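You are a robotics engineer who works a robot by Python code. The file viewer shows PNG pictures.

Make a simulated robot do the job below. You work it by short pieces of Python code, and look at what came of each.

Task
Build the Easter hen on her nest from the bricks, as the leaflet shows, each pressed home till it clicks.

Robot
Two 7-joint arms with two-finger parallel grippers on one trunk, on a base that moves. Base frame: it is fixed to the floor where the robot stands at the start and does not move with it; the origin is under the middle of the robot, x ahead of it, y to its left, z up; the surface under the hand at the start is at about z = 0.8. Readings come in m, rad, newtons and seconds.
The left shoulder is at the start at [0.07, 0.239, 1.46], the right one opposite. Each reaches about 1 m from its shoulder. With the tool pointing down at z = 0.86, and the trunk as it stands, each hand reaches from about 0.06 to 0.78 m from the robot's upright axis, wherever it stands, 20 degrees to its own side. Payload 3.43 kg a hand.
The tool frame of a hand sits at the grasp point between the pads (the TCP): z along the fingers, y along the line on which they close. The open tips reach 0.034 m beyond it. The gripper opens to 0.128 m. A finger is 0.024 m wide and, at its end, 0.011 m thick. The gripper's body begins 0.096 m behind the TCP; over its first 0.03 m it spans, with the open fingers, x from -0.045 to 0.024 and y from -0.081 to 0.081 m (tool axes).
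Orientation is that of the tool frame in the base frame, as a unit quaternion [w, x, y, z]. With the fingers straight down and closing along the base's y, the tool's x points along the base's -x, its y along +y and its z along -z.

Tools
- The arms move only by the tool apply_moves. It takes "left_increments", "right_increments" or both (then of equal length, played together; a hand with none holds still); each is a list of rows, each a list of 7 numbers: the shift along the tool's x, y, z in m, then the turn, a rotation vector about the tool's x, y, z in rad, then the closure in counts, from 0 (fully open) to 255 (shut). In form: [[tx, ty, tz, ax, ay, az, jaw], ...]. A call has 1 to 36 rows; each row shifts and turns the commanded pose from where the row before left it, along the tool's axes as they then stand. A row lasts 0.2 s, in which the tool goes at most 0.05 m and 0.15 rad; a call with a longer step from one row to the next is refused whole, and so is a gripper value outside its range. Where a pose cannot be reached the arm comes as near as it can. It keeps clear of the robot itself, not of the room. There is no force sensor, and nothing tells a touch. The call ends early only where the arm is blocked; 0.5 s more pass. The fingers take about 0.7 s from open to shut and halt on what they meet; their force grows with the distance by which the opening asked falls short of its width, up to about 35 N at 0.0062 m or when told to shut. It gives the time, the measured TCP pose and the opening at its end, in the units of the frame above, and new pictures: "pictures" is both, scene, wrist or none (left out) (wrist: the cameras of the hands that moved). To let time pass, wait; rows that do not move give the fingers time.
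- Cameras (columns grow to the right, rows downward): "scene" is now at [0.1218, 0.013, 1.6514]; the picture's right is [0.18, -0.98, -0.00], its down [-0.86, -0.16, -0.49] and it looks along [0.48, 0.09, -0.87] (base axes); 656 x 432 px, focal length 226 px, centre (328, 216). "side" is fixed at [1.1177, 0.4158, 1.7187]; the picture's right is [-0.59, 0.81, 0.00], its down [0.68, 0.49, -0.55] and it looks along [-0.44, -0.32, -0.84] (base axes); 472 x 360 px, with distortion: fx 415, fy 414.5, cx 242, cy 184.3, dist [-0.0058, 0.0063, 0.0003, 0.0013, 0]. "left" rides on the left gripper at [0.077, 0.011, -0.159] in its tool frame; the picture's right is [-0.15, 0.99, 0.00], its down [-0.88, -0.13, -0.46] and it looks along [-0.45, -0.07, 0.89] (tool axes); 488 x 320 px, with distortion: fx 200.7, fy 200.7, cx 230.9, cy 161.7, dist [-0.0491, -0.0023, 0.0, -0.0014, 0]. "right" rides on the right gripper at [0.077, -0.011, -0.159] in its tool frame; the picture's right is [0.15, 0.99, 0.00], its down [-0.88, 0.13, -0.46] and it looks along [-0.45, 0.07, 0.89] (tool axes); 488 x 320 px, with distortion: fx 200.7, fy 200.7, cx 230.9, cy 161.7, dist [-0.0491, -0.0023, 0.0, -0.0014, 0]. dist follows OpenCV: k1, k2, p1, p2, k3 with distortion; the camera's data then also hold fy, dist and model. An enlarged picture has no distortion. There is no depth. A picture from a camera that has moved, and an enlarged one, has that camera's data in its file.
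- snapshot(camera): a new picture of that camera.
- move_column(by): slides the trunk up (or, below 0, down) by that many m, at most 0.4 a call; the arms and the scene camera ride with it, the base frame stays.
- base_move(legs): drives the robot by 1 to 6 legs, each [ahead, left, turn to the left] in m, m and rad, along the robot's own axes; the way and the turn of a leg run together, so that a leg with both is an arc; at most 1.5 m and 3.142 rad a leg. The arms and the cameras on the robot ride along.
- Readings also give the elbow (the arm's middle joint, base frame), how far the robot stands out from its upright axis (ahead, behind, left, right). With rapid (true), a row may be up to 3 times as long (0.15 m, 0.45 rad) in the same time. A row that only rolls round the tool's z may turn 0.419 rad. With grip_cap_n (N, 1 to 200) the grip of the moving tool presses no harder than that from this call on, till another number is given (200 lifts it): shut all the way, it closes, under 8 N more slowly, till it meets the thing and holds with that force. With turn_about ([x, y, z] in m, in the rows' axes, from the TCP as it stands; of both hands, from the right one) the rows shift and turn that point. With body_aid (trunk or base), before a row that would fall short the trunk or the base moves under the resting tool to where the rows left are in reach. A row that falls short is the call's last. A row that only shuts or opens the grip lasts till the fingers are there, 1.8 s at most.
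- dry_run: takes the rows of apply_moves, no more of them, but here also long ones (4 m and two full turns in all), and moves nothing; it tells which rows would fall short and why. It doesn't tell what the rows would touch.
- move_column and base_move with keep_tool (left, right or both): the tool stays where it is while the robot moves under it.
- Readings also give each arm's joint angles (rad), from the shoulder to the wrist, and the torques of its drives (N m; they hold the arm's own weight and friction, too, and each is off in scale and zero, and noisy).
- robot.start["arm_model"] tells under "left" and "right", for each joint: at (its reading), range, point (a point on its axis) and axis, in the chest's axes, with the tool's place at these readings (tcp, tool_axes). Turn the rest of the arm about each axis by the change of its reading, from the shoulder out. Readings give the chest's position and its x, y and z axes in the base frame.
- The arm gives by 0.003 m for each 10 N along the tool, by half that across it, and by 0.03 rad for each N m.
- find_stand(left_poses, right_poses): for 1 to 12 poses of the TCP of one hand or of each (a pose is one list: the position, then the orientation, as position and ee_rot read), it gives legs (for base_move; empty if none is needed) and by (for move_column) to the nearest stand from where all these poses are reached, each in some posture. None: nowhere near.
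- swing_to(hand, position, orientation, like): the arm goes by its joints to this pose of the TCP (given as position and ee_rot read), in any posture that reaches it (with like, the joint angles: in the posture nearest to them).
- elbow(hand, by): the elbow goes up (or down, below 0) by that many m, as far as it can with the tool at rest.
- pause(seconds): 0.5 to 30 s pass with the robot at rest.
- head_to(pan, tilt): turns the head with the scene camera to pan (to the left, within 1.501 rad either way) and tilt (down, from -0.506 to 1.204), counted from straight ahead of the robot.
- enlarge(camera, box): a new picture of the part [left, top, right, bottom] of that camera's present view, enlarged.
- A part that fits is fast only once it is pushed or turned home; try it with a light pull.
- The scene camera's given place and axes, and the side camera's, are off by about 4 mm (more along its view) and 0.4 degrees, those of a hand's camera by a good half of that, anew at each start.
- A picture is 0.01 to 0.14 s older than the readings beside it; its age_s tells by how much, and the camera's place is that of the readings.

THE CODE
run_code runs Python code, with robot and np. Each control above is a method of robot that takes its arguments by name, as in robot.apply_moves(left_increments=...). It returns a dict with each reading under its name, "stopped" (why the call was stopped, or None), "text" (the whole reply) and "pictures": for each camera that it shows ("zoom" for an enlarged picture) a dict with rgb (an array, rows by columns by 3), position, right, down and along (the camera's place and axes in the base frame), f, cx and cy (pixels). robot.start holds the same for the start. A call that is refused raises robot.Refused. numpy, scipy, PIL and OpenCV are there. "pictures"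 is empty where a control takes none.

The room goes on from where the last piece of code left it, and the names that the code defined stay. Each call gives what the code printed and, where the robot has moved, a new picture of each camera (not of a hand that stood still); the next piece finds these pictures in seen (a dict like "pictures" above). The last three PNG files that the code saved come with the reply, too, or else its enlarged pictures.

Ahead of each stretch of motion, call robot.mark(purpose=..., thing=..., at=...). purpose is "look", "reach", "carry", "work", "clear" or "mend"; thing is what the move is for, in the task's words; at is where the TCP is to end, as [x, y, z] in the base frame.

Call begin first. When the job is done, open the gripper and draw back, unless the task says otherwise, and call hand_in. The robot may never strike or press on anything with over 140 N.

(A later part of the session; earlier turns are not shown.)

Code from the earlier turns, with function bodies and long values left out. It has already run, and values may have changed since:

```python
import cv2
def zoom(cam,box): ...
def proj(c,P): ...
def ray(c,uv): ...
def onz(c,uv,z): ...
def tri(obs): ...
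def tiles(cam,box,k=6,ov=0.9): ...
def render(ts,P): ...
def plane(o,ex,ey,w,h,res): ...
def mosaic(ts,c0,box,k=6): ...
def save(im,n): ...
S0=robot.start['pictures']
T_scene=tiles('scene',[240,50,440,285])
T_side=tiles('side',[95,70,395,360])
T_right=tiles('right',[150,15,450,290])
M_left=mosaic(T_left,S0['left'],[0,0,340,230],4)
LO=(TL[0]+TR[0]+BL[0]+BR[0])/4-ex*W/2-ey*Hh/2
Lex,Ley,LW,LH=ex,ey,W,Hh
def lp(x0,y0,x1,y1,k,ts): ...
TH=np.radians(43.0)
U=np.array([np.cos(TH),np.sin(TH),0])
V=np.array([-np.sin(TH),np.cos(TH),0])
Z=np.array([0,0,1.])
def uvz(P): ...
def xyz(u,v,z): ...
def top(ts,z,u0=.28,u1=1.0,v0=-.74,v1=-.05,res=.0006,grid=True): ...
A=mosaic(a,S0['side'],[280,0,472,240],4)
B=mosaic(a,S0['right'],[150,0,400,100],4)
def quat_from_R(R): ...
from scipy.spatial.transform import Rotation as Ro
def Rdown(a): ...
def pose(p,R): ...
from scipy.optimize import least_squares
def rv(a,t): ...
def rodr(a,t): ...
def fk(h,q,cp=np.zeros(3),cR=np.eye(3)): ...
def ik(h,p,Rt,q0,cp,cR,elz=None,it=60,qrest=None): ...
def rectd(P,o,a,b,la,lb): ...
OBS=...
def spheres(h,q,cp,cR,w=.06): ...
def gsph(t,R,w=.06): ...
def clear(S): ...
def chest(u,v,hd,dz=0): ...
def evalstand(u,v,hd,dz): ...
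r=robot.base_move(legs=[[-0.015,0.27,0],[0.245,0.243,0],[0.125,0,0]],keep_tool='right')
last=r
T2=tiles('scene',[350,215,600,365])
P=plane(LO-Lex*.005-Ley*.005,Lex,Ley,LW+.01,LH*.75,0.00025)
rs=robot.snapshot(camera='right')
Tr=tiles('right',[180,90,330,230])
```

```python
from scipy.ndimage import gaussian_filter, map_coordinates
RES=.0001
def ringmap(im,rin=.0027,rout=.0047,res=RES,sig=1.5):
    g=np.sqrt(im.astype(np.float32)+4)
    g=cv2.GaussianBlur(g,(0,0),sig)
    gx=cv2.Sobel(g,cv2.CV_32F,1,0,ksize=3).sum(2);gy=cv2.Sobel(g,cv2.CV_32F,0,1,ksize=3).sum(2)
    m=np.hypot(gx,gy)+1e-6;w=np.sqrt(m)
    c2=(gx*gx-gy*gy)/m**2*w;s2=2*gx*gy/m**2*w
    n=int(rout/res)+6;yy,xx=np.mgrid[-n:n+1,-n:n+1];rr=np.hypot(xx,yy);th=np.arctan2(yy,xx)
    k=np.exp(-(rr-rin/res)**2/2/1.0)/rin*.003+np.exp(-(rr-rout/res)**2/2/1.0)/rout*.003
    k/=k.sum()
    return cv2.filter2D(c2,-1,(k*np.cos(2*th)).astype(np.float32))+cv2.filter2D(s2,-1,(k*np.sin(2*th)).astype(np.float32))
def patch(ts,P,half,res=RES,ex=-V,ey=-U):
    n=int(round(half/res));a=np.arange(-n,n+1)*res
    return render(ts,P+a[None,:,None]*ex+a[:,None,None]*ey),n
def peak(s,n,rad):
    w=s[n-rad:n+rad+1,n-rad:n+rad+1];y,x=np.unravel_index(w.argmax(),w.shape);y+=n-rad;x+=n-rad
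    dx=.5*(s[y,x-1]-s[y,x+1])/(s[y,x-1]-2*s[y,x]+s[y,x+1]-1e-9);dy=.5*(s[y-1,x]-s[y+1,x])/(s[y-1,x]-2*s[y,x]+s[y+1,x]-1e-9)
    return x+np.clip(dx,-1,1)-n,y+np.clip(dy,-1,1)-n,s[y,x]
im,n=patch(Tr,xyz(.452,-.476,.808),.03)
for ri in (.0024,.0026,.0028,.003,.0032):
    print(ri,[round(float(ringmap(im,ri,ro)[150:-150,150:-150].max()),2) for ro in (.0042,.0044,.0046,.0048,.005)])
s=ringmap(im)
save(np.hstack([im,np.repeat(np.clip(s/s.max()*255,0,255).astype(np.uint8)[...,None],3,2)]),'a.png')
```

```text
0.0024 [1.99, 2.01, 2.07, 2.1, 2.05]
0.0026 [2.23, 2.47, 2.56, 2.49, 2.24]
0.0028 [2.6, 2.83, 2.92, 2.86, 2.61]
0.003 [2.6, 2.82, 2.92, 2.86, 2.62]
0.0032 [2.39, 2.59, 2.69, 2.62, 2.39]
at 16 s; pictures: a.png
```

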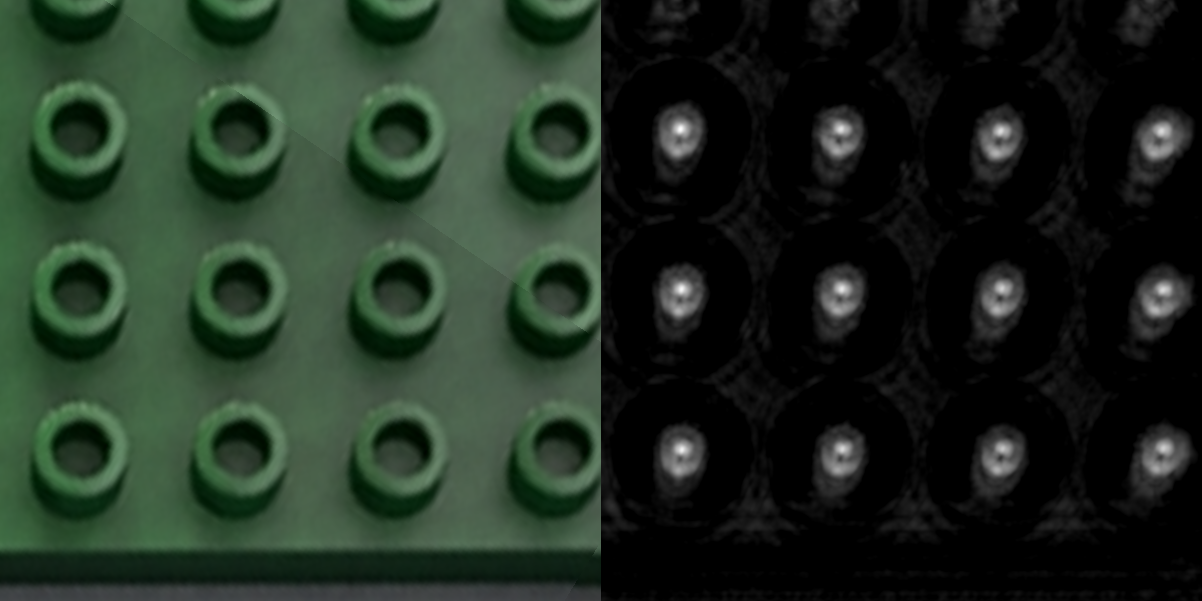

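```python
def ringmap(im,rin=.0029,res=RES,sig=1.3):
    g=np.sqrt(im.astype(np.float32)+4).sum(2)
    g=cv2.GaussianBlur(g,(0,0),sig)
    gx=cv2.Sobel(g,cv2.CV_32F,1,0,ksize=3);gy=cv2.Sobel(g,cv2.CV_32F,0,1,ksize=3)
    m=np.hypot(gx,gy)+1e-6;w=np.sqrt(m)
    n=int(rin/res)+6;yy,xx=np.mgrid[-n:n+1,-n:n+1];rr=np.hypot(xx,yy);th=np.arctan2(yy,xx)
    k=np.exp(-(rr-rin/res)**2/2/1.0);k/=k.sum();out=0
    ph=np.arctan2(gy,gx)
    for h,wt in((1,.5),(2,.3),(3,.2)):
        out=out+wt*(cv2.filter2D(w*np.cos(h*ph),-1,(k*np.cos(h*th)).astype(np.float32))+cv2.filter2D(w*np.sin(h*ph),-1,(k*np.sin(h*th)).astype(np.float32)))
    return out
def near(ts,P):
    o=[]
    for c in ts:
        uv=proj(c,P);h,w=c['rgb'].shape[:2]
        if -80<uv[0]<w+80 and -80<uv[1]<h+80:o.append((min(uv[0],uv[1],w-uv[0],h-uv[1]),c))
    o.sort(key=lambda a:-a[0])
    if o and o[0][0]>45:return [o[0][1]]
    return [c for _,c in o]
def studs(ts,pts,rad=.004,ex=-V,ey=-U):
    out=[];sc=[]
    for P in pts:
        im,n=patch(near(ts,P),P,rad+.0042,ex=ex,ey=ey);s=ringmap(im);dx,dy,v=peak(s,n,int(rad/RES))
        out.append(P+dx*RES*ex+dy*RES*ey);sc.append(v)
    return np.array(out),np.array(sc)
IJ=np.array([(i,j) for i in range(10) for j in range(6)])
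def grid(pl,ij,pitch=.016):
    # pl: centre x,y, z of stud tops, yaw of +u axis ; i runs to -u, j to -v
    u=np.array([np.cos(pl[3]),np.sin(pl[3]),0]);v=np.array([-u[1],u[0],0]);ij=np.asarray(ij,float)
    return np.array(pl[:3])-(ij[...,:1]-4.5)*pitch*u-(ij[...,1:2]-2.5)*pitch*v
def simfit(ij,Q):
    A=np.zeros((2*len(ij),4));a=-(ij[:,0]-4.5);b=-(ij[:,1]-2.5)
    A[0::2]=np.c_[np.ones(len(a)),0*a,a,-b];A[1::2]=np.c_[0*a,np.ones(len(a)),b,a]
    y=Q[:,:2].ravel();w=np.ones(len(y),bool)
    for th in(.003,.001,.0005,.0004):
        x=np.linalg.lstsq(A[w],y[w],rcond=None)[0];e=np.linalg.norm((A@x-y).reshape(-1,2),axis=1);w=np.repeat(e<max(th,np.median(e)*2),2)
    return x,e,w[::2]
PO={}
for n,ts,c in(('r0',T_right,(.5025,-.4755)),('r1',Tr,(.506,-.477)),('side',T_side,(.513,-.478)),('sc0',T_scene,(.5175,-.478)),('sc1',T2,(.52,-.479))):
    pl=[*xyz(*c,0)[:2],.81,TH]
    Q,s=studs(ts,grid(pl,IJ),.0065);ok=s>.6*np.percentile(s,80)
    x,e,w=simfit(IJ[ok],Q[ok]);PO[n]=(ts[0],IJ[ok][w],Q[ok][w])
    print(n,ok.sum(),w.sum(),uvz([x[0],x[1],0]).round(4),'pitch',np.hypot(x[2],x[3]).round(6),'yaw',np.degrees(np.arctan2(x[3],x[2])).round(2),'rms',np.sqrt((e[w]**2).mean()).round(5),np.percentile(s,80),ts[0]['position'])
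```

```text
r0 57 57 [ 0.5086 -0.4762  0.    ] pitch 0.015917 yaw 43.22 rms 9e-05 3.8365533 [ 0.4221 -0.1693  1.2204]
r1 57 57 [ 0.5074 -0.4775  0.    ] pitch 0.0159 yaw 43.18 rms 0.00013 3.7891235 [ 0.4198 -0.1711  1.2213]
side 46 35 [ 0.5101 -0.4844  0.    ] pitch 0.015947 yaw 43.1 rms 0.00018 1.0730964 [1.1177 0.4158 1.7187]
sc0 60 60 [ 0.5181 -0.4827  0.    ] pitch 0.016051 yaw 43.21 rms 9e-05 3.9256363 [0.1218 0.013  1.6514]
sc1 39 39 [ 0.5161 -0.4827  0.    ] pitch 0.016067 yaw 43.17 rms 8e-05 4.454054 [0.4732 0.5247 1.6501]
at 16 s; pictures: none, as the robot has not moved
```

```python
from scipy.interpolate import BSpline
TIP=np.array([0,0,.034]);PIT=.016
def Rt(az,tilt=0):
    # az in degrees from +u, tilt in degrees (wrist leans to the camera side)
    a=TH+np.radians(az);t=np.radians(tilt);xh=np.array([np.cos(a),np.sin(a),0])
    x=xh*np.cos(t)-Z*np.sin(t);z=-Z*np.cos(t)-xh*np.sin(t);return np.stack([x,np.cross(z,x),z],1)
def cur(r=None):
    r=r or last;q=r['right_ee_rot'];return np.array(r['right_position']),Ro.from_quat([q[1],q[2],q[3],q[0]]).as_matrix()
def tipnow(r=None): p,R=cur(r);return p+R@TIP
def aztilt(R):
    xh=np.cross(R[:,1],-Z);xh/=np.linalg.norm(xh)
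    az=(np.degrees(np.arctan2(xh[1],xh[0])-TH))%360
    return az,np.degrees(np.arcsin(-R[:,2]@xh)),np.degrees(np.arcsin(R[2,1]))
def jaw(w): return float(np.clip(255*(1-w/.128),0,255))
JAW=[0.]
def sm(x): x=np.clip(x,0,1);return x*x*(3-2*x)
def plan(ctrl,R1,w=None,rot=(0,1),jw=(0,.7),v=.04,wmax=.135,acc=.012,vend=.004,start=None,az_dir=0):
    p0,R0=start or cur();C=np.array([p0+R0@TIP]+[np.array(c,float) for c in ctrl]);k=min(2,len(C)-1)
    t=np.r_[[0]*k,np.linspace(0,1,len(C)-k+1),[1]*k];X=BSpline(t,C,k)(np.linspace(0,1,600))
    d=np.r_[0,np.cumsum(np.linalg.norm(np.diff(X,axis=0),axis=1))];L=max(d[-1],1e-9);s=np.linspace(0,1,600)
    X=np.stack([np.interp(s,d/L,X[:,i]) for i in range(3)],1) if d[-1]>1e-8 else X
    # turn = yaw about the vertical plus a small rest
    dy=(aztilt(R1)[0]-aztilt(R0)[0]+180)%360-180
    if az_dir and dy*az_dir<0: dy+=360*az_dir
    dy=np.radians(dy);rest=Ro.from_matrix((rv(Z,dy)@R0).T@R1).as_rotvec()
    f=np.clip((s-rot[0])/(rot[1]-rot[0]),0,1);f=.5*f+.5*sm(f)
    Rs=[rv(Z,dy*a)@R0@Ro.from_rotvec(rest*a).as_matrix() for a in f]
    Ps=X-np.array([R@TIP for R in Rs])
    dp=np.maximum(np.linalg.norm(np.diff(Ps,axis=0),axis=1),L/599);da=np.hypot(abs(dy),np.linalg.norm(rest))*np.diff(f)
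    sm_=(s[1:]+s[:-1])/2*L;vv=np.minimum(v,np.sqrt(vend**2+2*acc*np.minimum(sm_,L-sm_)))
    dt=np.sqrt((dp/vv)**4+(da/wmax)**4)**.5;T=np.r_[0,np.cumsum(dt)];n=max(1,int(np.ceil(T[-1])))
    idx=np.interp(np.linspace(0,T[-1],n+1),T,np.arange(600));poses=[]
    j0=JAW[0];j1=j0 if w is None else jaw(w)
    for m,i in enumerate(idx[1:]):
        a=np.interp(i,np.arange(600),f);R=rv(Z,dy*a)@R0@Ro.from_rotvec(rest*a).as_matrix()
        x=np.array([np.interp(i,np.arange(600),X[:,c]) for c in range(3)])
        poses.append((x-R@TIP,R,j0+(j1-j0)*np.clip((i/599-jw[0])/(jw[1]-jw[0]),0,1)))
    return poses
def torows(poses,start=None):
    p,R=start or cur();rows=[]
    for p1,R1,j in poses:
        rows.append([*map(float,R.T@(p1-p)),*map(float,Ro.from_matrix(R.T@R1).as_rotvec()),float(j)]);p,R=p1,R1
    return rows
def check(poses,dry=True):
    q=np.array(last['right_joint angles']);cp=np.array(last['chest position']);cR=np.array(last['chest axes']).T;best={}
    for m,(p,R,j) in enumerate(poses):
        q,e=ik('right',p,R,q,cp,cR,it=15);S=spheres('right',q,cp,cR,.128*(1-j/255))
        for k,o in OBS.items():
            d=rectd(S[:,:3],*o)-S[:,3];i=d.argmin()
            if k not in best or d[i]<best[k][0]:best[k]=(round(float(d[i]),3),m,int(i))
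    print('rows',len(poses),'clear',best,'q',q.round(2),'elbow',uvz(fk('right',q,cp,cR)[2][3]).round(2))
    if dry and len(poses)<=36:print(robot.dry_run(right_increments=torows(poses))['text'])
LOG=[]
def send(rows,**kw):
    global last
    for a in range(0,len(rows),36):
        last=robot.apply_moves(right_increments=rows[a:a+36],**kw);JAW[0]=rows[a:a+36][-1][6];LOG.append(last)
        if last['stopped']:print('STOPPED',last['text']);return False
    return True
def show():
    p,R=cur();print('t',last['t'],'tip',(uvz(tipnow())*1000).round(2),'az,tilt,roll',np.round(aztilt(R),2),'w',last['right_width'],'elbow',uvz(last['right_elbow']).round(2),'q',last['right_joint angles'],'tq',last['right_joint torques'])
def go(poses,**kw):
    ok=send(torows(poses),**kw);show();print('  err mm',(uvz(tipnow()-(poses[-1][0]+poses[-1][1]@TIP))*1000).round(2));return ok
Q,s=studs(Tr,[xyz(.358,-.344,.8205)],.006);print(uvz(Q),s);blue=Q[0].copy()
Z0=.797
g=np.r_[blue[:2],Z0+.010]
ps=plan([xyz(.29,-.41,.93),g+[0,0,.075],g+[0,0,.04]],Rt(180,10),w=.045);check(ps)
print(last['right_position'],last['right_ee_rot'])
```

```text
[[ 0.35740643 -0.34355871  0.8205    ]] [3.9200563]
rows 10 clear {'hen': (0.021, 7, 37), 'mail': (0.421, 9, 59), 'wall': (0.206, 0, 27)} q [ 0.73  1.58 -2.18  2.03 -0.02 -0.33  0.84] elbow [ 0.2  -0.4   1.43]
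every row is in reach
[0.4962, -0.1594, 1.0628] [-0.001, -0.001, 1.0, 0.0]
at 16 s; pictures: scene, side
```

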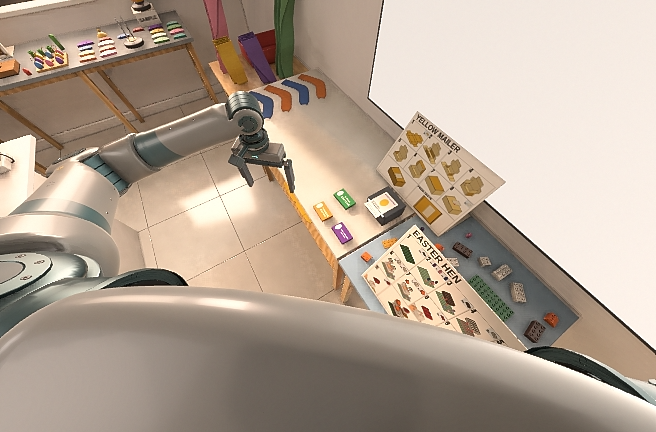

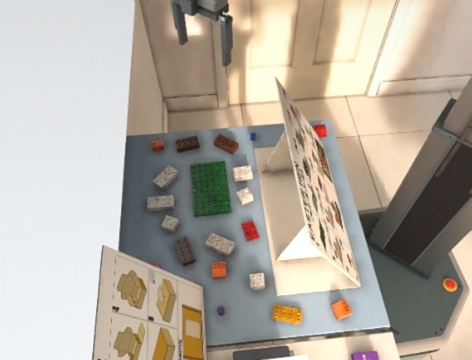

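```python
ps=plan([xyz(.29,-.41,.89),g+[0,0,.055]-.012*U-.012*V,g+[0,0,.035]],Rt(180,10),w=.045);check(ps,False)
robot.mark(purpose='reach',thing='blue egg brick',at=(g-Rt(180,10)@TIP).tolist())
go(ps)
```

```text
rows 10 clear {'hen': (0.024, 9, 37), 'mail': (0.421, 9, 59), 'wall': (0.205, 0, 27)} q [ 0.77  1.57 -2.23  2.01 -0.05 -0.33  0.88] elbow [ 0.21 -0.4   1.42]
t 18.9 tip [ 358.24 -344.03  842.12] az,tilt,roll [179.71  10.01  -0.22] w 0.0448 elbow [ 0.21 -0.4   1.42] q [0.763, 1.569, -2.232, 2.019, -0.099, -0.337, 0.922] tq [-0.37, 15.88, 1.22, 2.65, -0.22, -0.03, -0.02]
  err mm [ 0.84 -0.47  0.12]
at 19 s; pictures: scene, right, side
```

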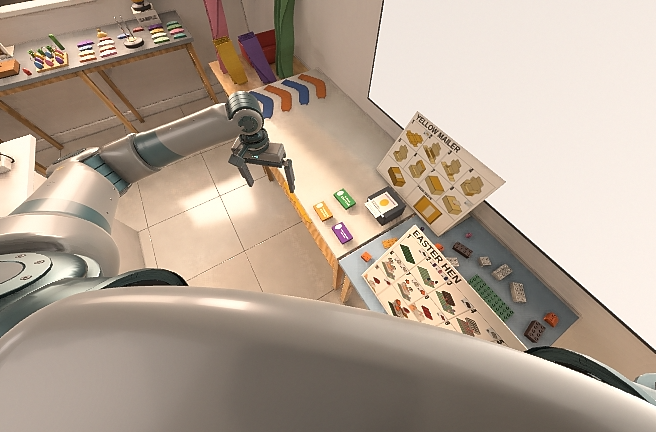

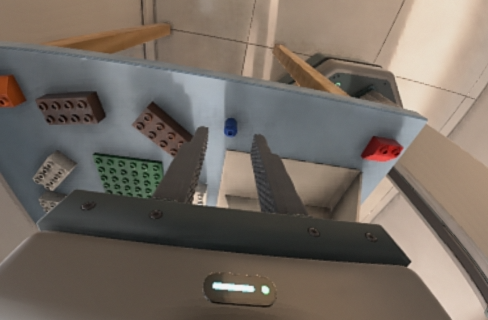

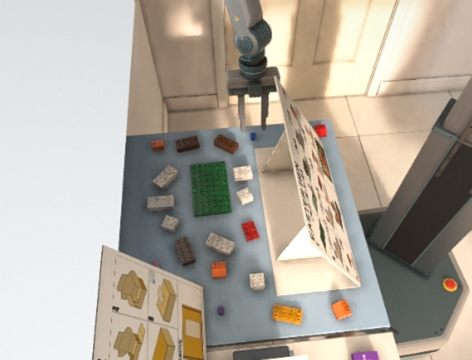

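```python
CAL=np.zeros(6)  # camera-frame shift, rotvec
def camR(c):
    R=np.stack([c['right'],c['down'],c['along']],1);u_,_,v_=np.linalg.svd(R);return u_@v_
def corr(c,cal=None):
    cal=CAL if cal is None else cal
    R=camR(c);R2=R@Ro.from_rotvec(cal[3:6]).as_matrix();d=dict(c);d.update(position=c['position']+R@cal[:3],right=R2[:,0],down=R2[:,1],along=R2[:,2]);return d
VIEWS=[]
def view(box=(0,40,488,235),k=5):
    ts=tiles('right',box,k,ov=.75);p,R=cur();v=dict(raw=ts,p=p,R=R,w=last['right_width'],obs=[],id=len(VIEWS));VIEWS.append(v);return v
def cts(v): return [corr(c) for c in v['raw']]
VIEWS.append(dict(raw=T_right,p=cur(robot.start)[0],R=cur(robot.start)[1],w=.128,obs=[],id=0))
VIEWS.append(dict(raw=Tr,p=cur(r)[0],R=cur(r)[1],w=.128,obs=[],id=1))
v=view()
for w_ in VIEWS:
    c=w_['raw'][0];print(w_['R'].T@(c['position']-w_['p']),(w_['R'].T@camR(c)).round(4).tolist())
save(top(cts(v),.8205,.30,.56,-.64,-.28,.0003),'a.png')
z=zoom('right',[180,100,290,172]);save(cv2.resize(z['rgb'],None,fx=2,fy=2,interpolation=cv2.INTER_CUBIC),'b.png')
a=tiles('side',[205,0,305,160],6);A=mosaic(a,S0['side'],[205,0,305,160],6);save(A['rgb'],'c.png')
```

```text
[ 0.07773769 -0.01114486 -0.15754486] [[0.1454, -0.8807, -0.4507], [0.9894, 0.129, 0.0671], [-0.0009, -0.4557, 0.8901]]
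[ 0.07674009 -0.01154686 -0.15834686] [[0.1435, -0.8807, -0.4514], [0.9896, 0.1286, 0.0637], [0.002, -0.4559, 0.8901]]
[ 0.0758814  -0.01066773 -0.15927986] [[0.1488, -0.8803, -0.4506], [0.9889, 0.1327, 0.0673], [0.0006, -0.4556, 0.8902]]
at 19 s; pictures: a.png, b.png, c.png
```

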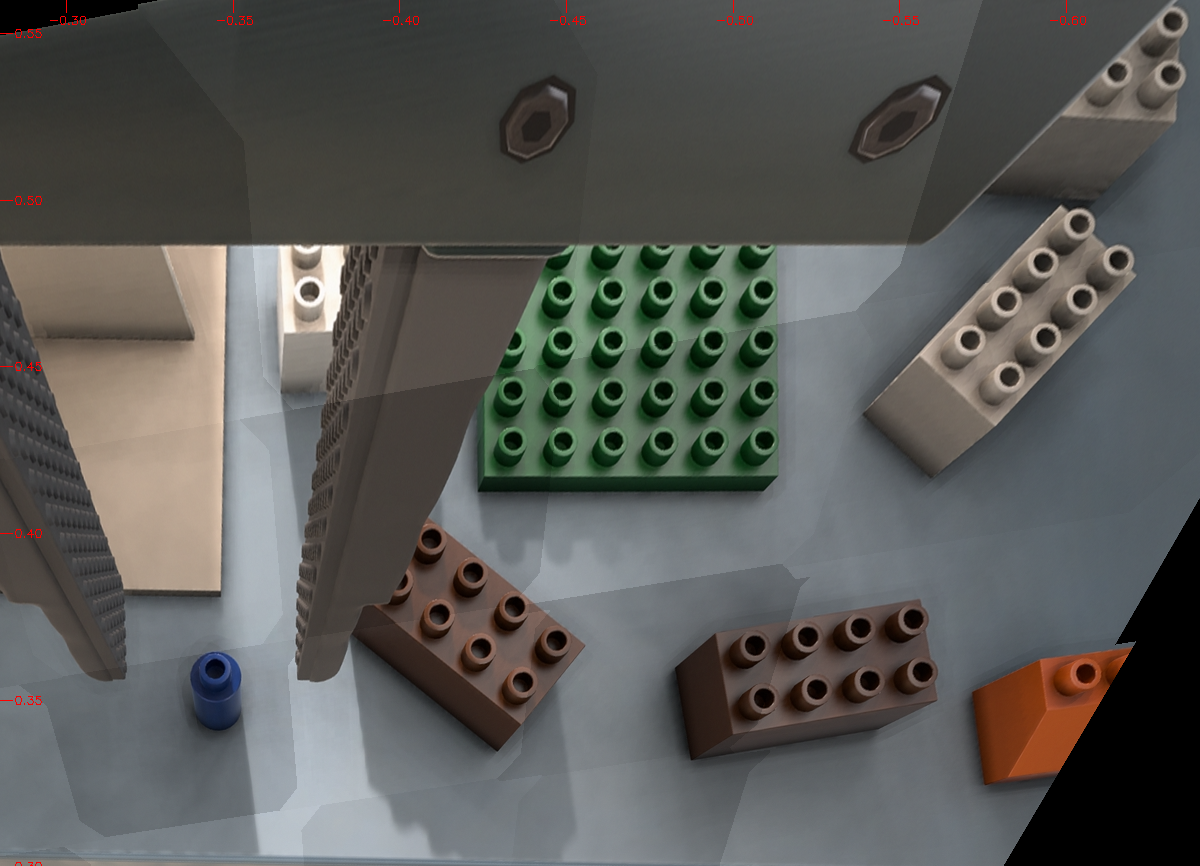

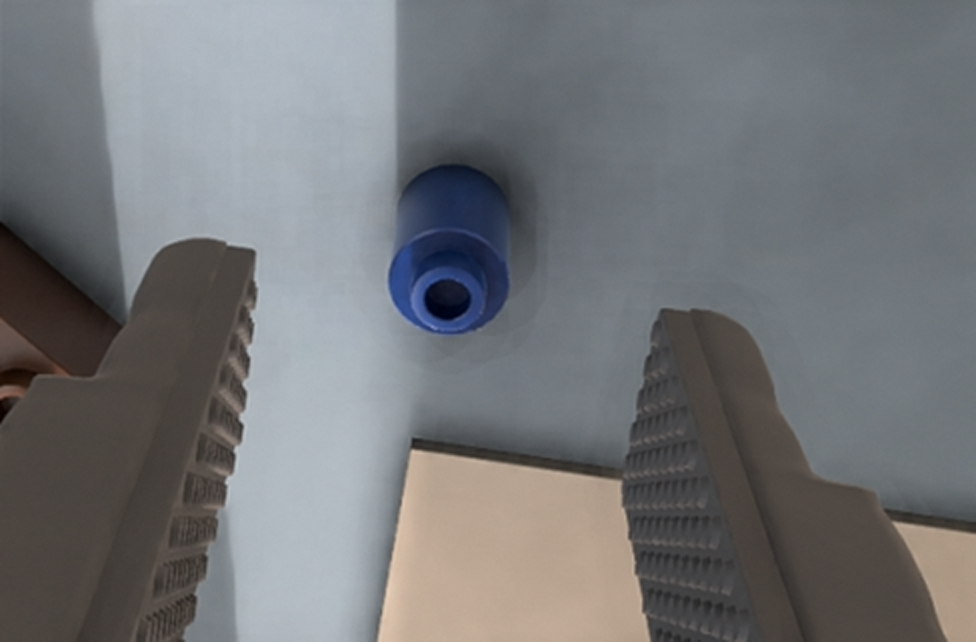

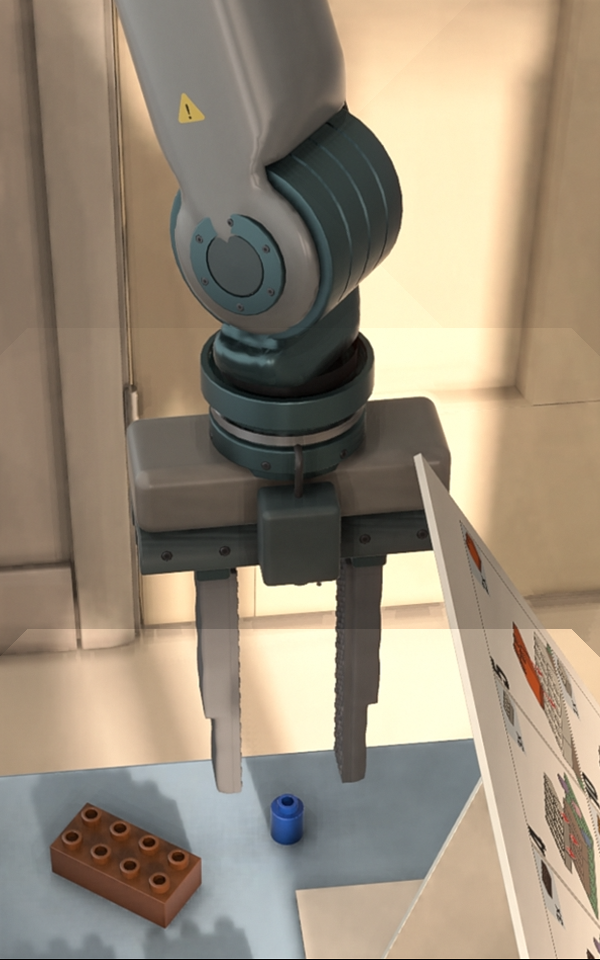

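```python
def lay(a,b): return np.array([((i-(a-1)/2)*PIT,(j-(b-1)/2)*PIT) for i in range(a) for j in range(b)])
SLP=np.array([(.008,-.008),(.008,.008)])   # slope: studs on the +x row
ZT=.8075;HB=.0192;HP=.0064;HS=.0045
def mk(L,u,v,yaw,h,size): return dict(L=L,p=np.r_[xyz(u,v,0)[:2],TH+np.radians(yaw)],h=h,size=size,on=True)
OB=dict(plate=mk(-lay(10,6),.5075,-.4775,.2,HP,(10,6)),
 blue=mk(lay(1,1),.358,-.344,0,HB,(1,1)),purple=mk(lay(1,1),.832,-.48,0,HB,(1,1)),pink=mk(lay(1,1),.713,-.617,0,HB,(1,1)),
 brA=mk(lay(4,2),.375,-.42,51,HB,(4,2)),brB=mk(lay(4,2),.36,-.529,98,HB,(4,2)),brC=mk(lay(4,2),.68,-.549,14,HB,(4,2)),
 wA=mk(lay(4,2),.468,-.589,-42,HB,(4,2)),wB=mk(lay(4,2),.543,-.603,90,HB,(4,2)),wC=mk(lay(4,2),.675,-.466,58,HB,(4,2)),
 oA=mk(SLP,.357,-.607,8,HB,(2,2)),oB=mk(SLP,.738,-.474,180,HB,(2,2)),oC=mk(SLP,.859,-.219,102,HB,(2,2)),reds=mk(SLP,.357,-.156,180,HB,(2,2)),
 w23=mk(lay(3,2),.478,-.387,90,HB,(3,2)),w22A=mk(lay(2,2),.55,-.39,19,HB,(2,2)),w22B=mk(lay(2,2),.606,-.581,-22,HB,(2,2)),w22C=mk(lay(2,2),.776,-.391,0,HB,(2,2)),
 redp=mk(lay(3,2),.65,-.393,11,HP,(3,2)),yel=mk(lay(4,2),.857,-.338,72,HP,(4,2)))
def opts(o,p=None,zt=None):
    p=o['p'] if p is None else p;zt=ZT if zt is None else zt;c,s=np.cos(p[2]),np.sin(p[2]);L=o['L']
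    return np.c_[p[0]+c*L[:,0]-s*L[:,1],p[1]+s*L[:,0]+c*L[:,1],np.full(len(L),zt-HP+o['h'])]
def search(ts,o,rad=.007,dyaw=8,res=.0002):
    P=opts(o);C=P.mean(0);half=np.abs(P-C).max()*1.45+rad+.006
    im,n=patch(ts,C,half,res);s=ringmap(im,res=res,sig=1.0);best=(-1e9,)
    a=np.arange(-int(rad/res),int(rad/res)+1)
    for dy in (np.arange(-dyaw,dyaw+.1,.5) if len(P)>1 else [0]):
        p=o['p']+[0,0,np.radians(dy)];D=opts(o,p)-C;x=n+D@-V/res;y=n+D@-U/res;S=0
        for xi,yi in zip(x,y):S=S+np.maximum(s[np.ix_(int(round(yi))+a,int(round(xi))+a)],0)
        iy,ix=np.unravel_index(S.argmax(),S.shape)
        if S.max()>best[0]:best=(S.max(),p+np.r_[(-V*a[ix]*res-U*a[iy]*res)[:2],0])
    return best[1],best[0]/len(P)
def pnp(c,W,uv,prior=None):
    # small correction (camera frame) of camera c so that W projects on uv
    def f(x):
        e=(proj(corr(c,x),W)-uv).ravel()/c['f']*1200/.5
        return np.r_[e,x/(prior if prior is not None else np.r_[[.005]*3,[.007]*3])]
    return least_squares(f,np.zeros(6),loss='soft_l1',x_scale=1e-3).x
pl=OB['plate'];FIX={}
for n,ts in (('side',T_side),('sc0',T_scene),('sc1',T2)):
    c,ij,Q=PO[n];x=pnp(c,opts(pl)[ij[:,0]*6+ij[:,1]],proj(c,Q));FIX[n]=[corr(t,x) for t in ts];print(n,x.round(4))
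for n,o in OB.items():
    if n=='plate':continue
    res=[(k,)+search(FIX[k],o) for k in FIX]
    print(n,[(k,uvz(np.r_[p[:2],0])[:2].round(4).tolist(),round(np.degrees(p[2]-TH),1),round(float(s),1)) for k,p,s in res])
    o['cands']=res
```

```text
side [ 0.0071  0.0005  0.0014  0.002  -0.0003 -0.0016]
sc0 [ 0.0027  0.0084 -0.0015 -0.0026 -0.0011  0.001 ]
sc1 [ 0.0036  0.0091  0.0004 -0.002  -0.0011  0.0008]
blue [('side', [0.365, -0.3372], np.float64(0.0), 0.7), ('sc0', [0.3558, -0.3436], np.float64(0.0), 4.0), ('sc1', [0.3606, -0.3506], np.float64(0.0), 1.3)]
purple [('side', [0.8332, -0.4766], np.float64(0.0), 0.3), ('sc0', [0.8332, -0.48], np.float64(0.0), 4.2), ('sc1', [0.8334, -0.4798], np.float64(0.0), 4.6)]
pink [('side', [0.7098, -0.6152], np.float64(0.0), 1.2), ('sc0', [0.7108, -0.6218], np.float64(0.0), 3.4), ('sc1', [0.7108, -0.6216], np.float64(0.0), 4.5)]
brA [('side', [0.3762, -0.4132], np.float64(51.0), 0.8), ('sc0', [0.3732, -0.4216], np.float64(51.0), 4.6), ('sc1', [0.3796, -0.4136], np.float64(46.0), 0.5)]
brB [('side', [0.3612, -0.5304], np.float64(99.5), 3.1), ('sc0', [0.3588, -0.5296], np.float64(99.5), 3.6), ('sc1', [0.3586, -0.5294], np.float64(99.5), 5.7)]
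brC [('side', [0.687, -0.5514], np.float64(16.0), 1.8), ('sc0', [0.6822, -0.5512], np.float64(16.0), 4.4), ('sc1', [0.6822, -0.551], np.float64(16.0), 5.0)]
wA [('side', [0.475, -0.5888], np.float64(-50.0), 0.6), ('sc0', [0.466, -0.5916], np.float64(-43.0), 4.8), ('sc1', [0.4658, -0.5916], np.float64(-43.0), 5.2)]
wB [('side', [0.5426, -0.607], np.float64(87.5), 3.3), ('sc0', [0.5428, -0.6062], np.float64(87.0), 4.7), ('sc1', [0.5428, -0.606], np.float64(87.0), 5.0)]
wC [('side', [0.668, -0.4648], np.float64(58.5), 2.2), ('sc0', [0.676, -0.4664], np.float64(57.5), 5.1), ('sc1', [0.676, -0.4662], np.float64(57.5), 3.1)]
oA [('side', [0.35, -0.6136], np.float64(10.5), 2.3), ('sc0', [0.35, -0.6134], np.float64(15.5), 0.6), ('sc1', [0.3518, -0.6064], np.float64(7.0), 1.0)]
oB [('side', [0.7382, -0.477], np.float64(172.0), 2.3), ('sc0', [0.7394, -0.4754], np.float64(178.0), 4.7), ('sc1', [0.7394, -0.4752], np.float64(178.0), 5.1)]
oC [('side', [0.8554, -0.217], np.float64(98.0), 0.4), ('sc0', [0.8636, -0.219], np.float64(107.0), 3.4), ('sc1', [0.8632, -0.2182], np.float64(102.0), 5.2)]
reds [('side', [0.3558, -0.1506], np.float64(175.5), 2.4), ('sc0', [0.359, -0.1494], np.float64(179.5), 4.8), ('sc1', [0.3596, -0.149], np.float64(174.0), 0.0)]
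w23 [('side', [0.4774, -0.3886], np.float64(93.0), 2.8), ('sc0', [0.4774, -0.3876], np.float64(92.5), 5.4), ('sc1', [0.4804, -0.38], np.float64(98.0), 0.7)]
w22A [('side', [0.5536, -0.3908], np.float64(19.5), 2.3), ('sc0', [0.548, -0.3906], np.float64(25.0), 1.0), ('sc1', [0.5456, -0.391], np.float64(19.5), 1.1)]
w22B [('side', [0.599, -0.5834], np.float64(-25.5), 2.0), ('sc0', [0.6054, -0.5844], np.float64(-26.5), 4.7), ('sc1', [0.6054, -0.5842], np.float64(-26.5), 5.1)]
w22C [('side', [0.7768, -0.3928], np.float64(-3.0), 2.4), ('sc0', [0.775, -0.3902], np.float64(-0.5), 0.3), ('sc1', [0.7736, -0.3906], np.float64(3.5), 0.8)]
redp [('side', [0.6482, -0.3906], np.float64(11.5), 2.2), ('sc0', [0.6448, -0.3974], np.float64(14.0), 0.3), ('sc1', [0.6518, -0.3992], np.float64(3.0), 0.5)]
yel [('side', [0.852, -0.3364], np.float64(72.0), 3.6), ('sc0', [0.8614, -0.344], np.float64(71.5), 0.5), ('sc1', [0.857, -0.3364], np.float64(72.0), 4.2)]
at 19 s; pictures: none, as the robot has not moved
```

```python
for n,o in OB.items():
    if n=='plate':continue
    k,p,s=max(o['cands'],key=lambda a:a[2])
    if s<3.3:p=o['cands'][0][1]
    o['p']=p.copy();o['p0']=p.copy()
OB['oA']['p']=np.r_[xyz(.351,-.610,0)[:2],TH+np.radians(10)];OB['oA']['p0']=OB['oA']['p'].copy();OB['plate']['p0']=OB['plate']['p'].copy()
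CT=np.array([.0768,-.011,-.1585]);CR=Ro.from_matrix(np.array([w_['R'].T@camR(w_['raw'][0]) for w_ in VIEWS])).mean().as_matrix()
def vcam(v): return [corr(c,CAL+v.get('d',0)) for c in v['raw']]
def covered(ts,P):
    ok=np.zeros(len(P),bool)
    for c in ts:
        uv=proj(c,P);h,w=c['rgb'].shape[:2];ok|=(uv[:,0]>10)&(uv[:,0]<w-10)&(uv[:,1]>10)&(uv[:,1]<h-10)&((P-c['position'])@c['along']>0)
    return ok
def observe(v,rad=.004,thr=2.6,names=None):
    ts=vcam(v);v['obs']=[];c=ts[0]
    for n,o in OB.items():
        if not o['on'] or (names and n not in names):continue
        P=opts(o);idx=np.where(covered(ts,P)&(np.linalg.norm(P-c['position'],axis=1)<.55))[0]
        if 'vis' in o: idx=np.array([i for i in idx if o['vis'][i]],int)
        if not len(idx):continue
        Q,s=studs(ts,P[idx],rad)
        for i,q,s_ in zip(idx,Q,s):
            if s_>thr:
                d=camR(c).T@(q-c['position']);v['obs'].append((n,int(i),d[0]/d[2],d[1]/d[2],float(s_)))
def ba(views=None,verbose=True):
    global CAL,ZT
    views=[v for v in (views or VIEWS) if v['obs']];names=sorted({o[0] for v in views for o in v['obs']});ni={n:i for i,n in enumerate(names)}
    D=[]
    for v in views:
        ob=v['obs'];D.append((np.array([ni[o[0]] for o in ob]),np.array([OB[o[0]]['L'][o[1]] for o in ob]),np.array([OB[o[0]]['h']-HP for o in ob]),np.array([o[2:4] for o in ob]),camR(v['raw'][0]),v['raw'][0]['position'],np.array([OB[o[0]]['h']>HP+1e-4 for o in ob])))
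    no=len(names);x0=np.r_[CAL,ZT,0,np.concatenate([OB[n]['p'] for n in names]),np.concatenate([v.get('d',np.zeros(6)) for v in views])]
    P0=np.array([OB[n]['p0'] for n in names])
    def f(x,parts=False):
        cal=x[:6];zt=x[6];op=x[8:8+3*no].reshape(-1,3);vd=x[8+3*no:].reshape(-1,6);E=[]
        for (oi,L,h,xy,R,p,isb),d in zip(D,vd):
            o=op[oi];c,s=np.cos(o[:,2]),np.sin(o[:,2]);W=np.c_[o[:,0]+c*L[:,0]-s*L[:,1],o[:,1]+s*L[:,0]+c*L[:,1],zt+h+isb*x[7]]
            k=cal+d;X=(W-p-R@k[:3])@(R@Ro.from_rotvec(k[3:]).as_matrix())
            E.append((X[:,:2]/X[:,2:]-xy)/.0004)
        if parts:return E
        E=np.concatenate(E);nrm=np.linalg.norm(E,axis=1,keepdims=True)+1e-9;E=E*np.sqrt(np.log1p(nrm**2/4)*4)/nrm
        return np.r_[E.ravel(),cal/np.r_[[.0025]*3,[.0045]*3],(vd/np.r_[[.0005]*3,[.002]*3]).ravel(),((op-P0)/[.01,.01,.2]).ravel(),x[7]/.002]
    s=least_squares(f,x0,x_scale=1e-3,max_nfev=25);x=s.x;CAL=x[:6].copy();ZT=x[6]
    for n,p in zip(names,x[8:8+3*no].reshape(-1,3)):OB[n]['p']=p.copy()
    for v,d,e in zip(views,x[8+3*no:].reshape(-1,6),f(x,True)):
        v['d']=d.copy();v['err']=np.linalg.norm(e,axis=1)
        if verbose:print(' view',v['id'],len(e),'med',np.median(v['err']).round(2),'bad',(v['err']>3).sum(),'d',(d*1000).round(2))
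    C=np.linalg.inv(s.jac.T@s.jac);sd=np.sqrt(np.diag(C))
    print('CAL',(CAL*1000).round(2),'+-',(sd[:6]*1000).round(2),'ZT',round(ZT,5),'+-',sd[6].round(5),'dbrick',x[7].round(5))
for w_ in VIEWS:observe(w_)
ba()
for w_ in VIEWS:observe(w_,.002)
ba()
def where(n): p=OB[n]['p'];return (uvz(np.r_[p[:2],0])[:2]*1000).round(2).tolist(),round(float(np.degrees(p[2]-TH)),2)
print({n:where(n) for n in('plate','blue','brA','brB','oA')})
```

```text
view 0 73 med 0.29 bad 0 d [-0.3  -0.2  -0.6  -0.38 -1.2  -0.26]
 view 1 68 med 0.38 bad 0 d [ 0.2   0.31  0.46 -0.1   1.68 -0.12]
 view 2 52 med 0.36 bad 0 d [ 0.13 -0.12  0.13 -0.36 -0.72  0.34]
CAL [ 0.72 -0.13 -0.37 -4.25 -1.19 -0.23] +- [0.98 1.46 2.14 1.35 2.29 3.44] ZT 0.80966 +- 0.00245 dbrick 0.00011
 view 0 72 med 0.27 bad 0 d [-0.29 -0.2  -0.58 -0.63 -1.41 -0.36]
 view 1 68 med 0.33 bad 0 d [ 0.22  0.26  0.5  -0.47  1.43 -0.31]
 view 2 54 med 0.33 bad 0 d [ 0.09 -0.08  0.07  0.31 -0.34  0.59]
CAL [ 0.65 -0.34 -0.43 -4.   -1.6  -0.42] +- [0.98 1.45 2.14 1.35 2.29 3.44] ZT 0.80951 +- 0.00245 dbrick 0.00022
{'plate': ([510.54, -478.04], 0.2), 'blue': ([358.63, -344.12], 0.0), 'brA': ([376.01, -422.14], 50.85), 'brB': ([361.6, -529.86], 99.42), 'oA': ([350.2, -612.46], 7.35)}
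at 19 s; pictures: none, as the robot has not moved
```

```python
def toolcam(c):
    # camera picture c placed in the tool frame
    R=CR@Ro.from_rotvec(CAL[3:]).as_matrix();d=dict(c);d.update(position=CT+CR@CAL[:3],right=R[:,0],down=R[:,1],along=R[:,2]);return d
def tipimg(ts,w):
    out=[]
    for s in(-1,1):
        im,n=patch([toolcam(c) for c in ts],np.array([.008,s*w/2,.034]),.008,.00003,ex=np.array([0,1.,0]),ey=np.array([-1.,0,0]));im=im.copy()
        im=np.clip((im/255.)**.7*255,0,255).astype(np.uint8)
        for k in range(-7,8):
            a=int(n+k*.001/.00003);cv2.line(im,(a,0),(a,8),(255,0,0));cv2.line(im,(0,a),(8,a),(255,0,0))
        cv2.drawMarker(im,(n,n),(255,0,0),cv2.MARKER_CROSS,14);out.append(im)
    return np.hstack(out)
save(np.vstack([tipimg(T_right+tiles('right',[400,100,401,101]),.128)[:, :],tipimg(v['raw'],.0448)]),'a.png')
print([ (round((c['cx']),0),round(c['cy'],0)) for c in T_right][:6])
```

```text
[(475.0, 844.0), (55.0, 843.0), (-333.0, 813.0), (-649.0, 760.0), (481.0, 606.0), (50.0, 605.0)]
at 19 s; pictures: a.png
```

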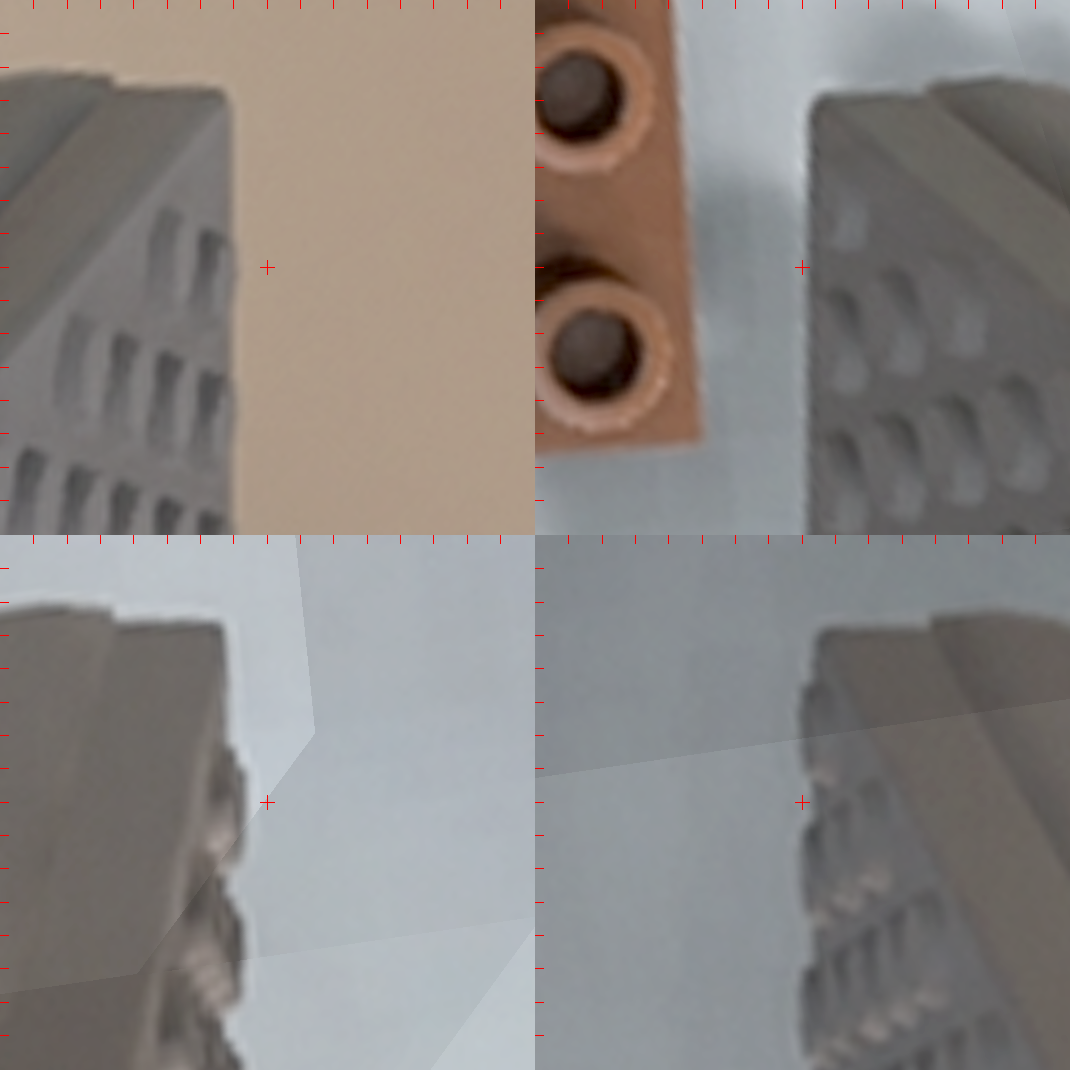

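```python
FING=[]
def addfing(w,s,px,py):
    P=np.array([.008-py*.00003,s*w/2+px*.00003,.034]);c=toolcam({});d=camR(c).T@(P-c['position']);FING.append((w,s,d[0]/d[2],d[1]/d[2]))
addfing(.128,-1,230-267,88-267);addfing(.128,1,810-802,94-267);addfing(.0448,-1,224-267,623-802);addfing(.0448,1,816-802,629-802)
def nominal():
    global CT,CR
    CT=np.mean([w_['R'].T@(w_['raw'][0]['position']-w_['p']) for w_ in VIEWS]+[[.077,-.011,-.159]]*4,0)
    CR=Ro.from_matrix(np.array([w_['R'].T@camR(w_['raw'][0]) for w_ in VIEWS])).mean().as_matrix()
from scipy.sparse import lil_matrix
def ba(views=None,verbose=True):
    global CAL,ZT,DB
    nominal()
    views=[v for v in (views or VIEWS) if v['obs']];names=sorted({o[0] for v in views for o in v['obs']});ni={n:i for i,n in enumerate(names)}
    D=[]
    for v in views:
        ob=v['obs'];D.append((np.array([ni[o[0]] for o in ob]),np.array([OB[o[0]]['L'][o[1]] for o in ob]),np.array([OB[o[0]]['h']-HP for o in ob]),np.array([o[2:4] for o in ob]),camR(v['raw'][0]),v['raw'][0]['position'],np.array([OB[o[0]]['h']>HP+1e-4 for o in ob])))
    no=len(names);x0=np.r_[CAL,ZT,0,.0009,np.concatenate([OB[n]['p'] for n in names]),np.concatenate([v.get('d',np.zeros(6)) for v in views])]
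    P0=np.array([OB[n]['p0'] for n in names]);F=np.array(FING)
    def f(x,parts=False):
        cal=x[:6];zt=x[6];op=x[9:9+3*no].reshape(-1,3);vd=x[9+3*no:].reshape(-1,6);E=[]
        for (oi,L,h,xy,R,p,isb),d in zip(D,vd):
            o=op[oi];c,s=np.cos(o[:,2]),np.sin(o[:,2]);W=np.c_[o[:,0]+c*L[:,0]-s*L[:,1],o[:,1]+s*L[:,0]+c*L[:,1],zt+h+isb*x[7]]
            k=cal+d;X=(W-p-R@k[:3])@(R@rodr(k[3:]/(np.linalg.norm(k[3:])+1e-12),np.linalg.norm(k[3:])))
            E.append((X[:,:2]/X[:,2:]-xy)/.0004)
        if parts:return E
        E=np.concatenate(E);nrm=np.linalg.norm(E,axis=1,keepdims=True)+1e-9;E=E*np.sqrt(np.log1p(nrm**2/4)*4)/nrm
        W=np.c_[np.full(len(F),.012),F[:,1]*(F[:,0]/2+x[8]),np.full(len(F),.034)];X=(W-CT-CR@cal[:3])@(CR@Ro.from_rotvec(cal[3:]).as_matrix());ef=(X[:,:2]/X[:,2:]-F[:,2:])
        ef=np.r_[ef[:,0]/.0006,(ef[:,1]-ef[:,1].mean())/.0006,ef[:,1].mean()/.003]
        return np.r_[E.ravel(),ef,cal/np.r_[[.0025]*3,[.0045]*3],(vd/np.r_[[.0005]*3,[.0015]*3]).ravel(),((op-P0)/[.01,.01,.2]).ravel(),x[7]/.002]
    s=least_squares(f,x0,x_scale=1e-3,max_nfev=12);x=s.x;CAL=x[:6].copy();ZT=x[6];DB=x[7]
    for n,p in zip(names,x[9:9+3*no].reshape(-1,3)):OB[n]['p']=p.copy()
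    for v,d,e in zip(views,x[9+3*no:].reshape(-1,6),f(x,True)):
        v['d']=d.copy();v['err']=np.linalg.norm(e,axis=1)
        if verbose is True or v is views[-1]:print(' view',v['id'],len(e),'med',np.median(v['err']).round(2),'bad',(v['err']>3).sum(),'d',(d*1000).round(2))
    C=np.linalg.inv(s.jac.T@s.jac);sd=np.sqrt(np.diag(C))
    print('CAL',(CAL*1000).round(2),'+-',(sd[:6]*1000).round(2),'ZT',round(ZT,5),'+-',sd[6].round(5),'dbrick',x[7].round(5),'pad',x[8].round(5))
def toolpose(v):
    c=vcam(v)[0];t=toolcam({});R=camR(c)@camR(t).T;return c['position']-R@t['position'],R
def showv(v):
    p,R=toolpose(v);print('by camera: tip',(uvz(p+R@TIP)*1000).round(2),'az,tilt,roll',np.round(aztilt(R),2))
ba();showv(v);show();print({n:where(n) for n in('plate','blue')})
Z0=ZT-HP-HS
g=np.r_[OB['blue']['p'][:2],Z0+.0095]
ps=plan([g+[0,0,.015],g],Rt(180,10),w=.036,start=toolpose(v));check(ps,False)
send(torows(ps,toolpose(v))+[[0,0,0,0,0,0,255.]]);show()
```

```text
view 0 72 med 0.26 bad 0 d [-0.23 -0.24 -0.62 -0.3  -1.26 -0.39]
 view 1 68 med 0.33 bad 0 d [ 0.37  0.22  0.43 -0.18  1.4  -0.37]
 view 2 54 med 0.35 bad 0 d [-0.15 -0.17  0.08  0.42 -0.26  0.67]
CAL [ 0.75  0.62 -0.51 -4.22 -0.5  -1.88] +- [0.25 0.57 0.56 1.12 1.17 1.09] ZT 0.81009 +- 0.00071 dbrick 0.00022 pad 0.00097
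by camera: tip [ 358.97 -343.65  842.6 ] az,tilt,roll [179.83   9.98  -0.24]
t 18.9 tip [ 358.24 -344.03  842.12] az,tilt,roll [179.71  10.01  -0.22] w 0.0448 elbow [ 0.21 -0.4   1.42] q [0.763, 1.569, -2.232, 2.019, -0.099, -0.337, 0.922] tq [-0.37, 15.88, 1.22, 2.65, -0.22, -0.03, -0.02]
{'plate': ([511.44, -477.58], 0.3), 'blue': ([359.3, -343.94], 0.0)}
rows 3 clear {'hen': (0.024, 0, 38), 'mail': (0.418, 2, 27), 'wall': (0.253, 2, 7)} q [ 0.71  1.47 -2.23  1.92 -0.23 -0.33  1.1 ] elbow [ 0.23 -0.42  1.39]
t 20.3 tip [ 358.89 -342.29  806.32] az,tilt,roll [1.7988e+02 1.0000e+01 2.0000e-02] w 0.0145 elbow [ 0.23 -0.42  1.4 ] q [0.682, 1.475, -2.208, 1.927, -0.276, -0.332, 1.14] tq [1.11, 16.3, 0.79, 2.4, -0.09, -0.04, -0.07]
at 20 s; pictures: scene, right, side
```

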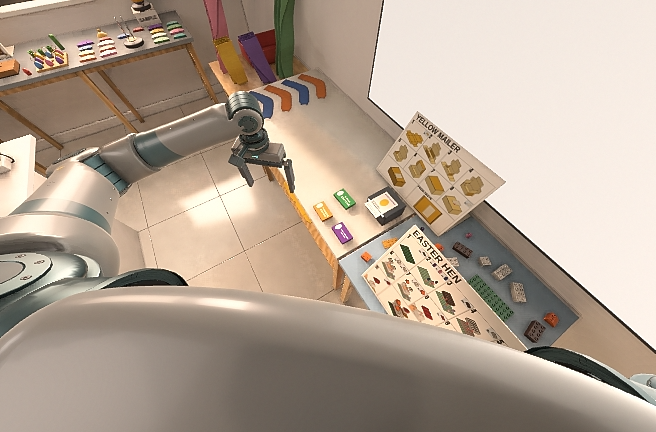

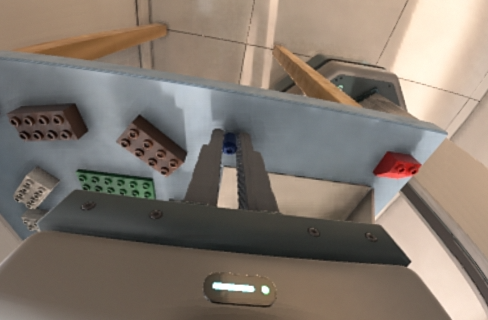

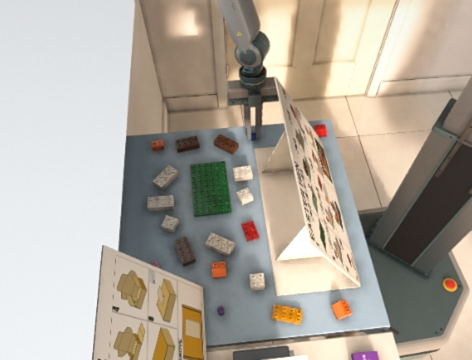

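```python
np.set_printoptions(suppress=True,linewidth=200)
def regrab(n):
    # the piece was just gripped: give it a fresh pose, free of the earlier views
    o=OB[n];o['on']=False;m=n+'_g%d'%len(VIEWS);OB[m]=dict(o,p=o['p'].copy(),p0=o['p'].copy(),on=True);return m
def holdpose(v,m):
    o=OB[m];p,R=toolpose(v);o['on']=False
    c=np.r_[o['p'][:2],ZT-HP-HS];Ro_=rv(Z,o['p'][2])
    H=dict(t=R.T@(c-p),R=R.T@Ro_,L=o['L'],h=o['h'],size=o['size'],name=m)
    print('in hand: bottom centre',(H['t']*1000).round(2),'yaw rel',np.degrees(np.arctan2(H['R'][1,0],H['R'][0,0])).round(2));return H
def hstuds(H): return H['t']+np.c_[H['L'],np.full(len(H['L']),H['h']+HS)]@H['R'].T
def closeup(name='a.png',box=(186,112,276,171),k=2):
    z=zoom('right',box);save(cv2.resize(z['rgb'],None,fx=k,fy=k,interpolation=cv2.INTER_CUBIC),name);return z
m=regrab('blue');v=view();observe(v,.004);ba(verbose=False);showv(v);H=holdpose(v,m);print(where(m))
closeup()
def sidezoom(P,name='b.png',half=22):
    c=FIX['side'][0];uv=proj(S0['side'],P+np.array([.004,-.004,0]));z=zoom('side',[uv[0]-39,uv[1]-30,uv[0]+39,uv[1]+30]);save(cv2.resize(z['rgb'],None,fx=2,fy=2,interpolation=cv2.INTER_CUBIC),name)
sidezoom(g)
```

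```text
view 3 41 med 0.32 bad 0 d [-0.15  0.15 -0.41  0.51 -0.94 -0.91]
CAL [ 0.73  0.57 -0.44 -3.93 -0.8  -2.55] +- [0.22 0.54 0.55 0.94 1.04 1.06] ZT 0.80976 +- 0.00067 dbrick 0.00014 pad 0.00099
by camera: tip [ 358.48 -342.46  807.62] az,tilt,roll [179.83   9.98   0.08]
in hand: bottom centre [ 0.53 -0.17 42.81] yaw rel 179.83
([359.49, -342.62], 0.0)
at 20 s; pictures: a.png, b.png
```

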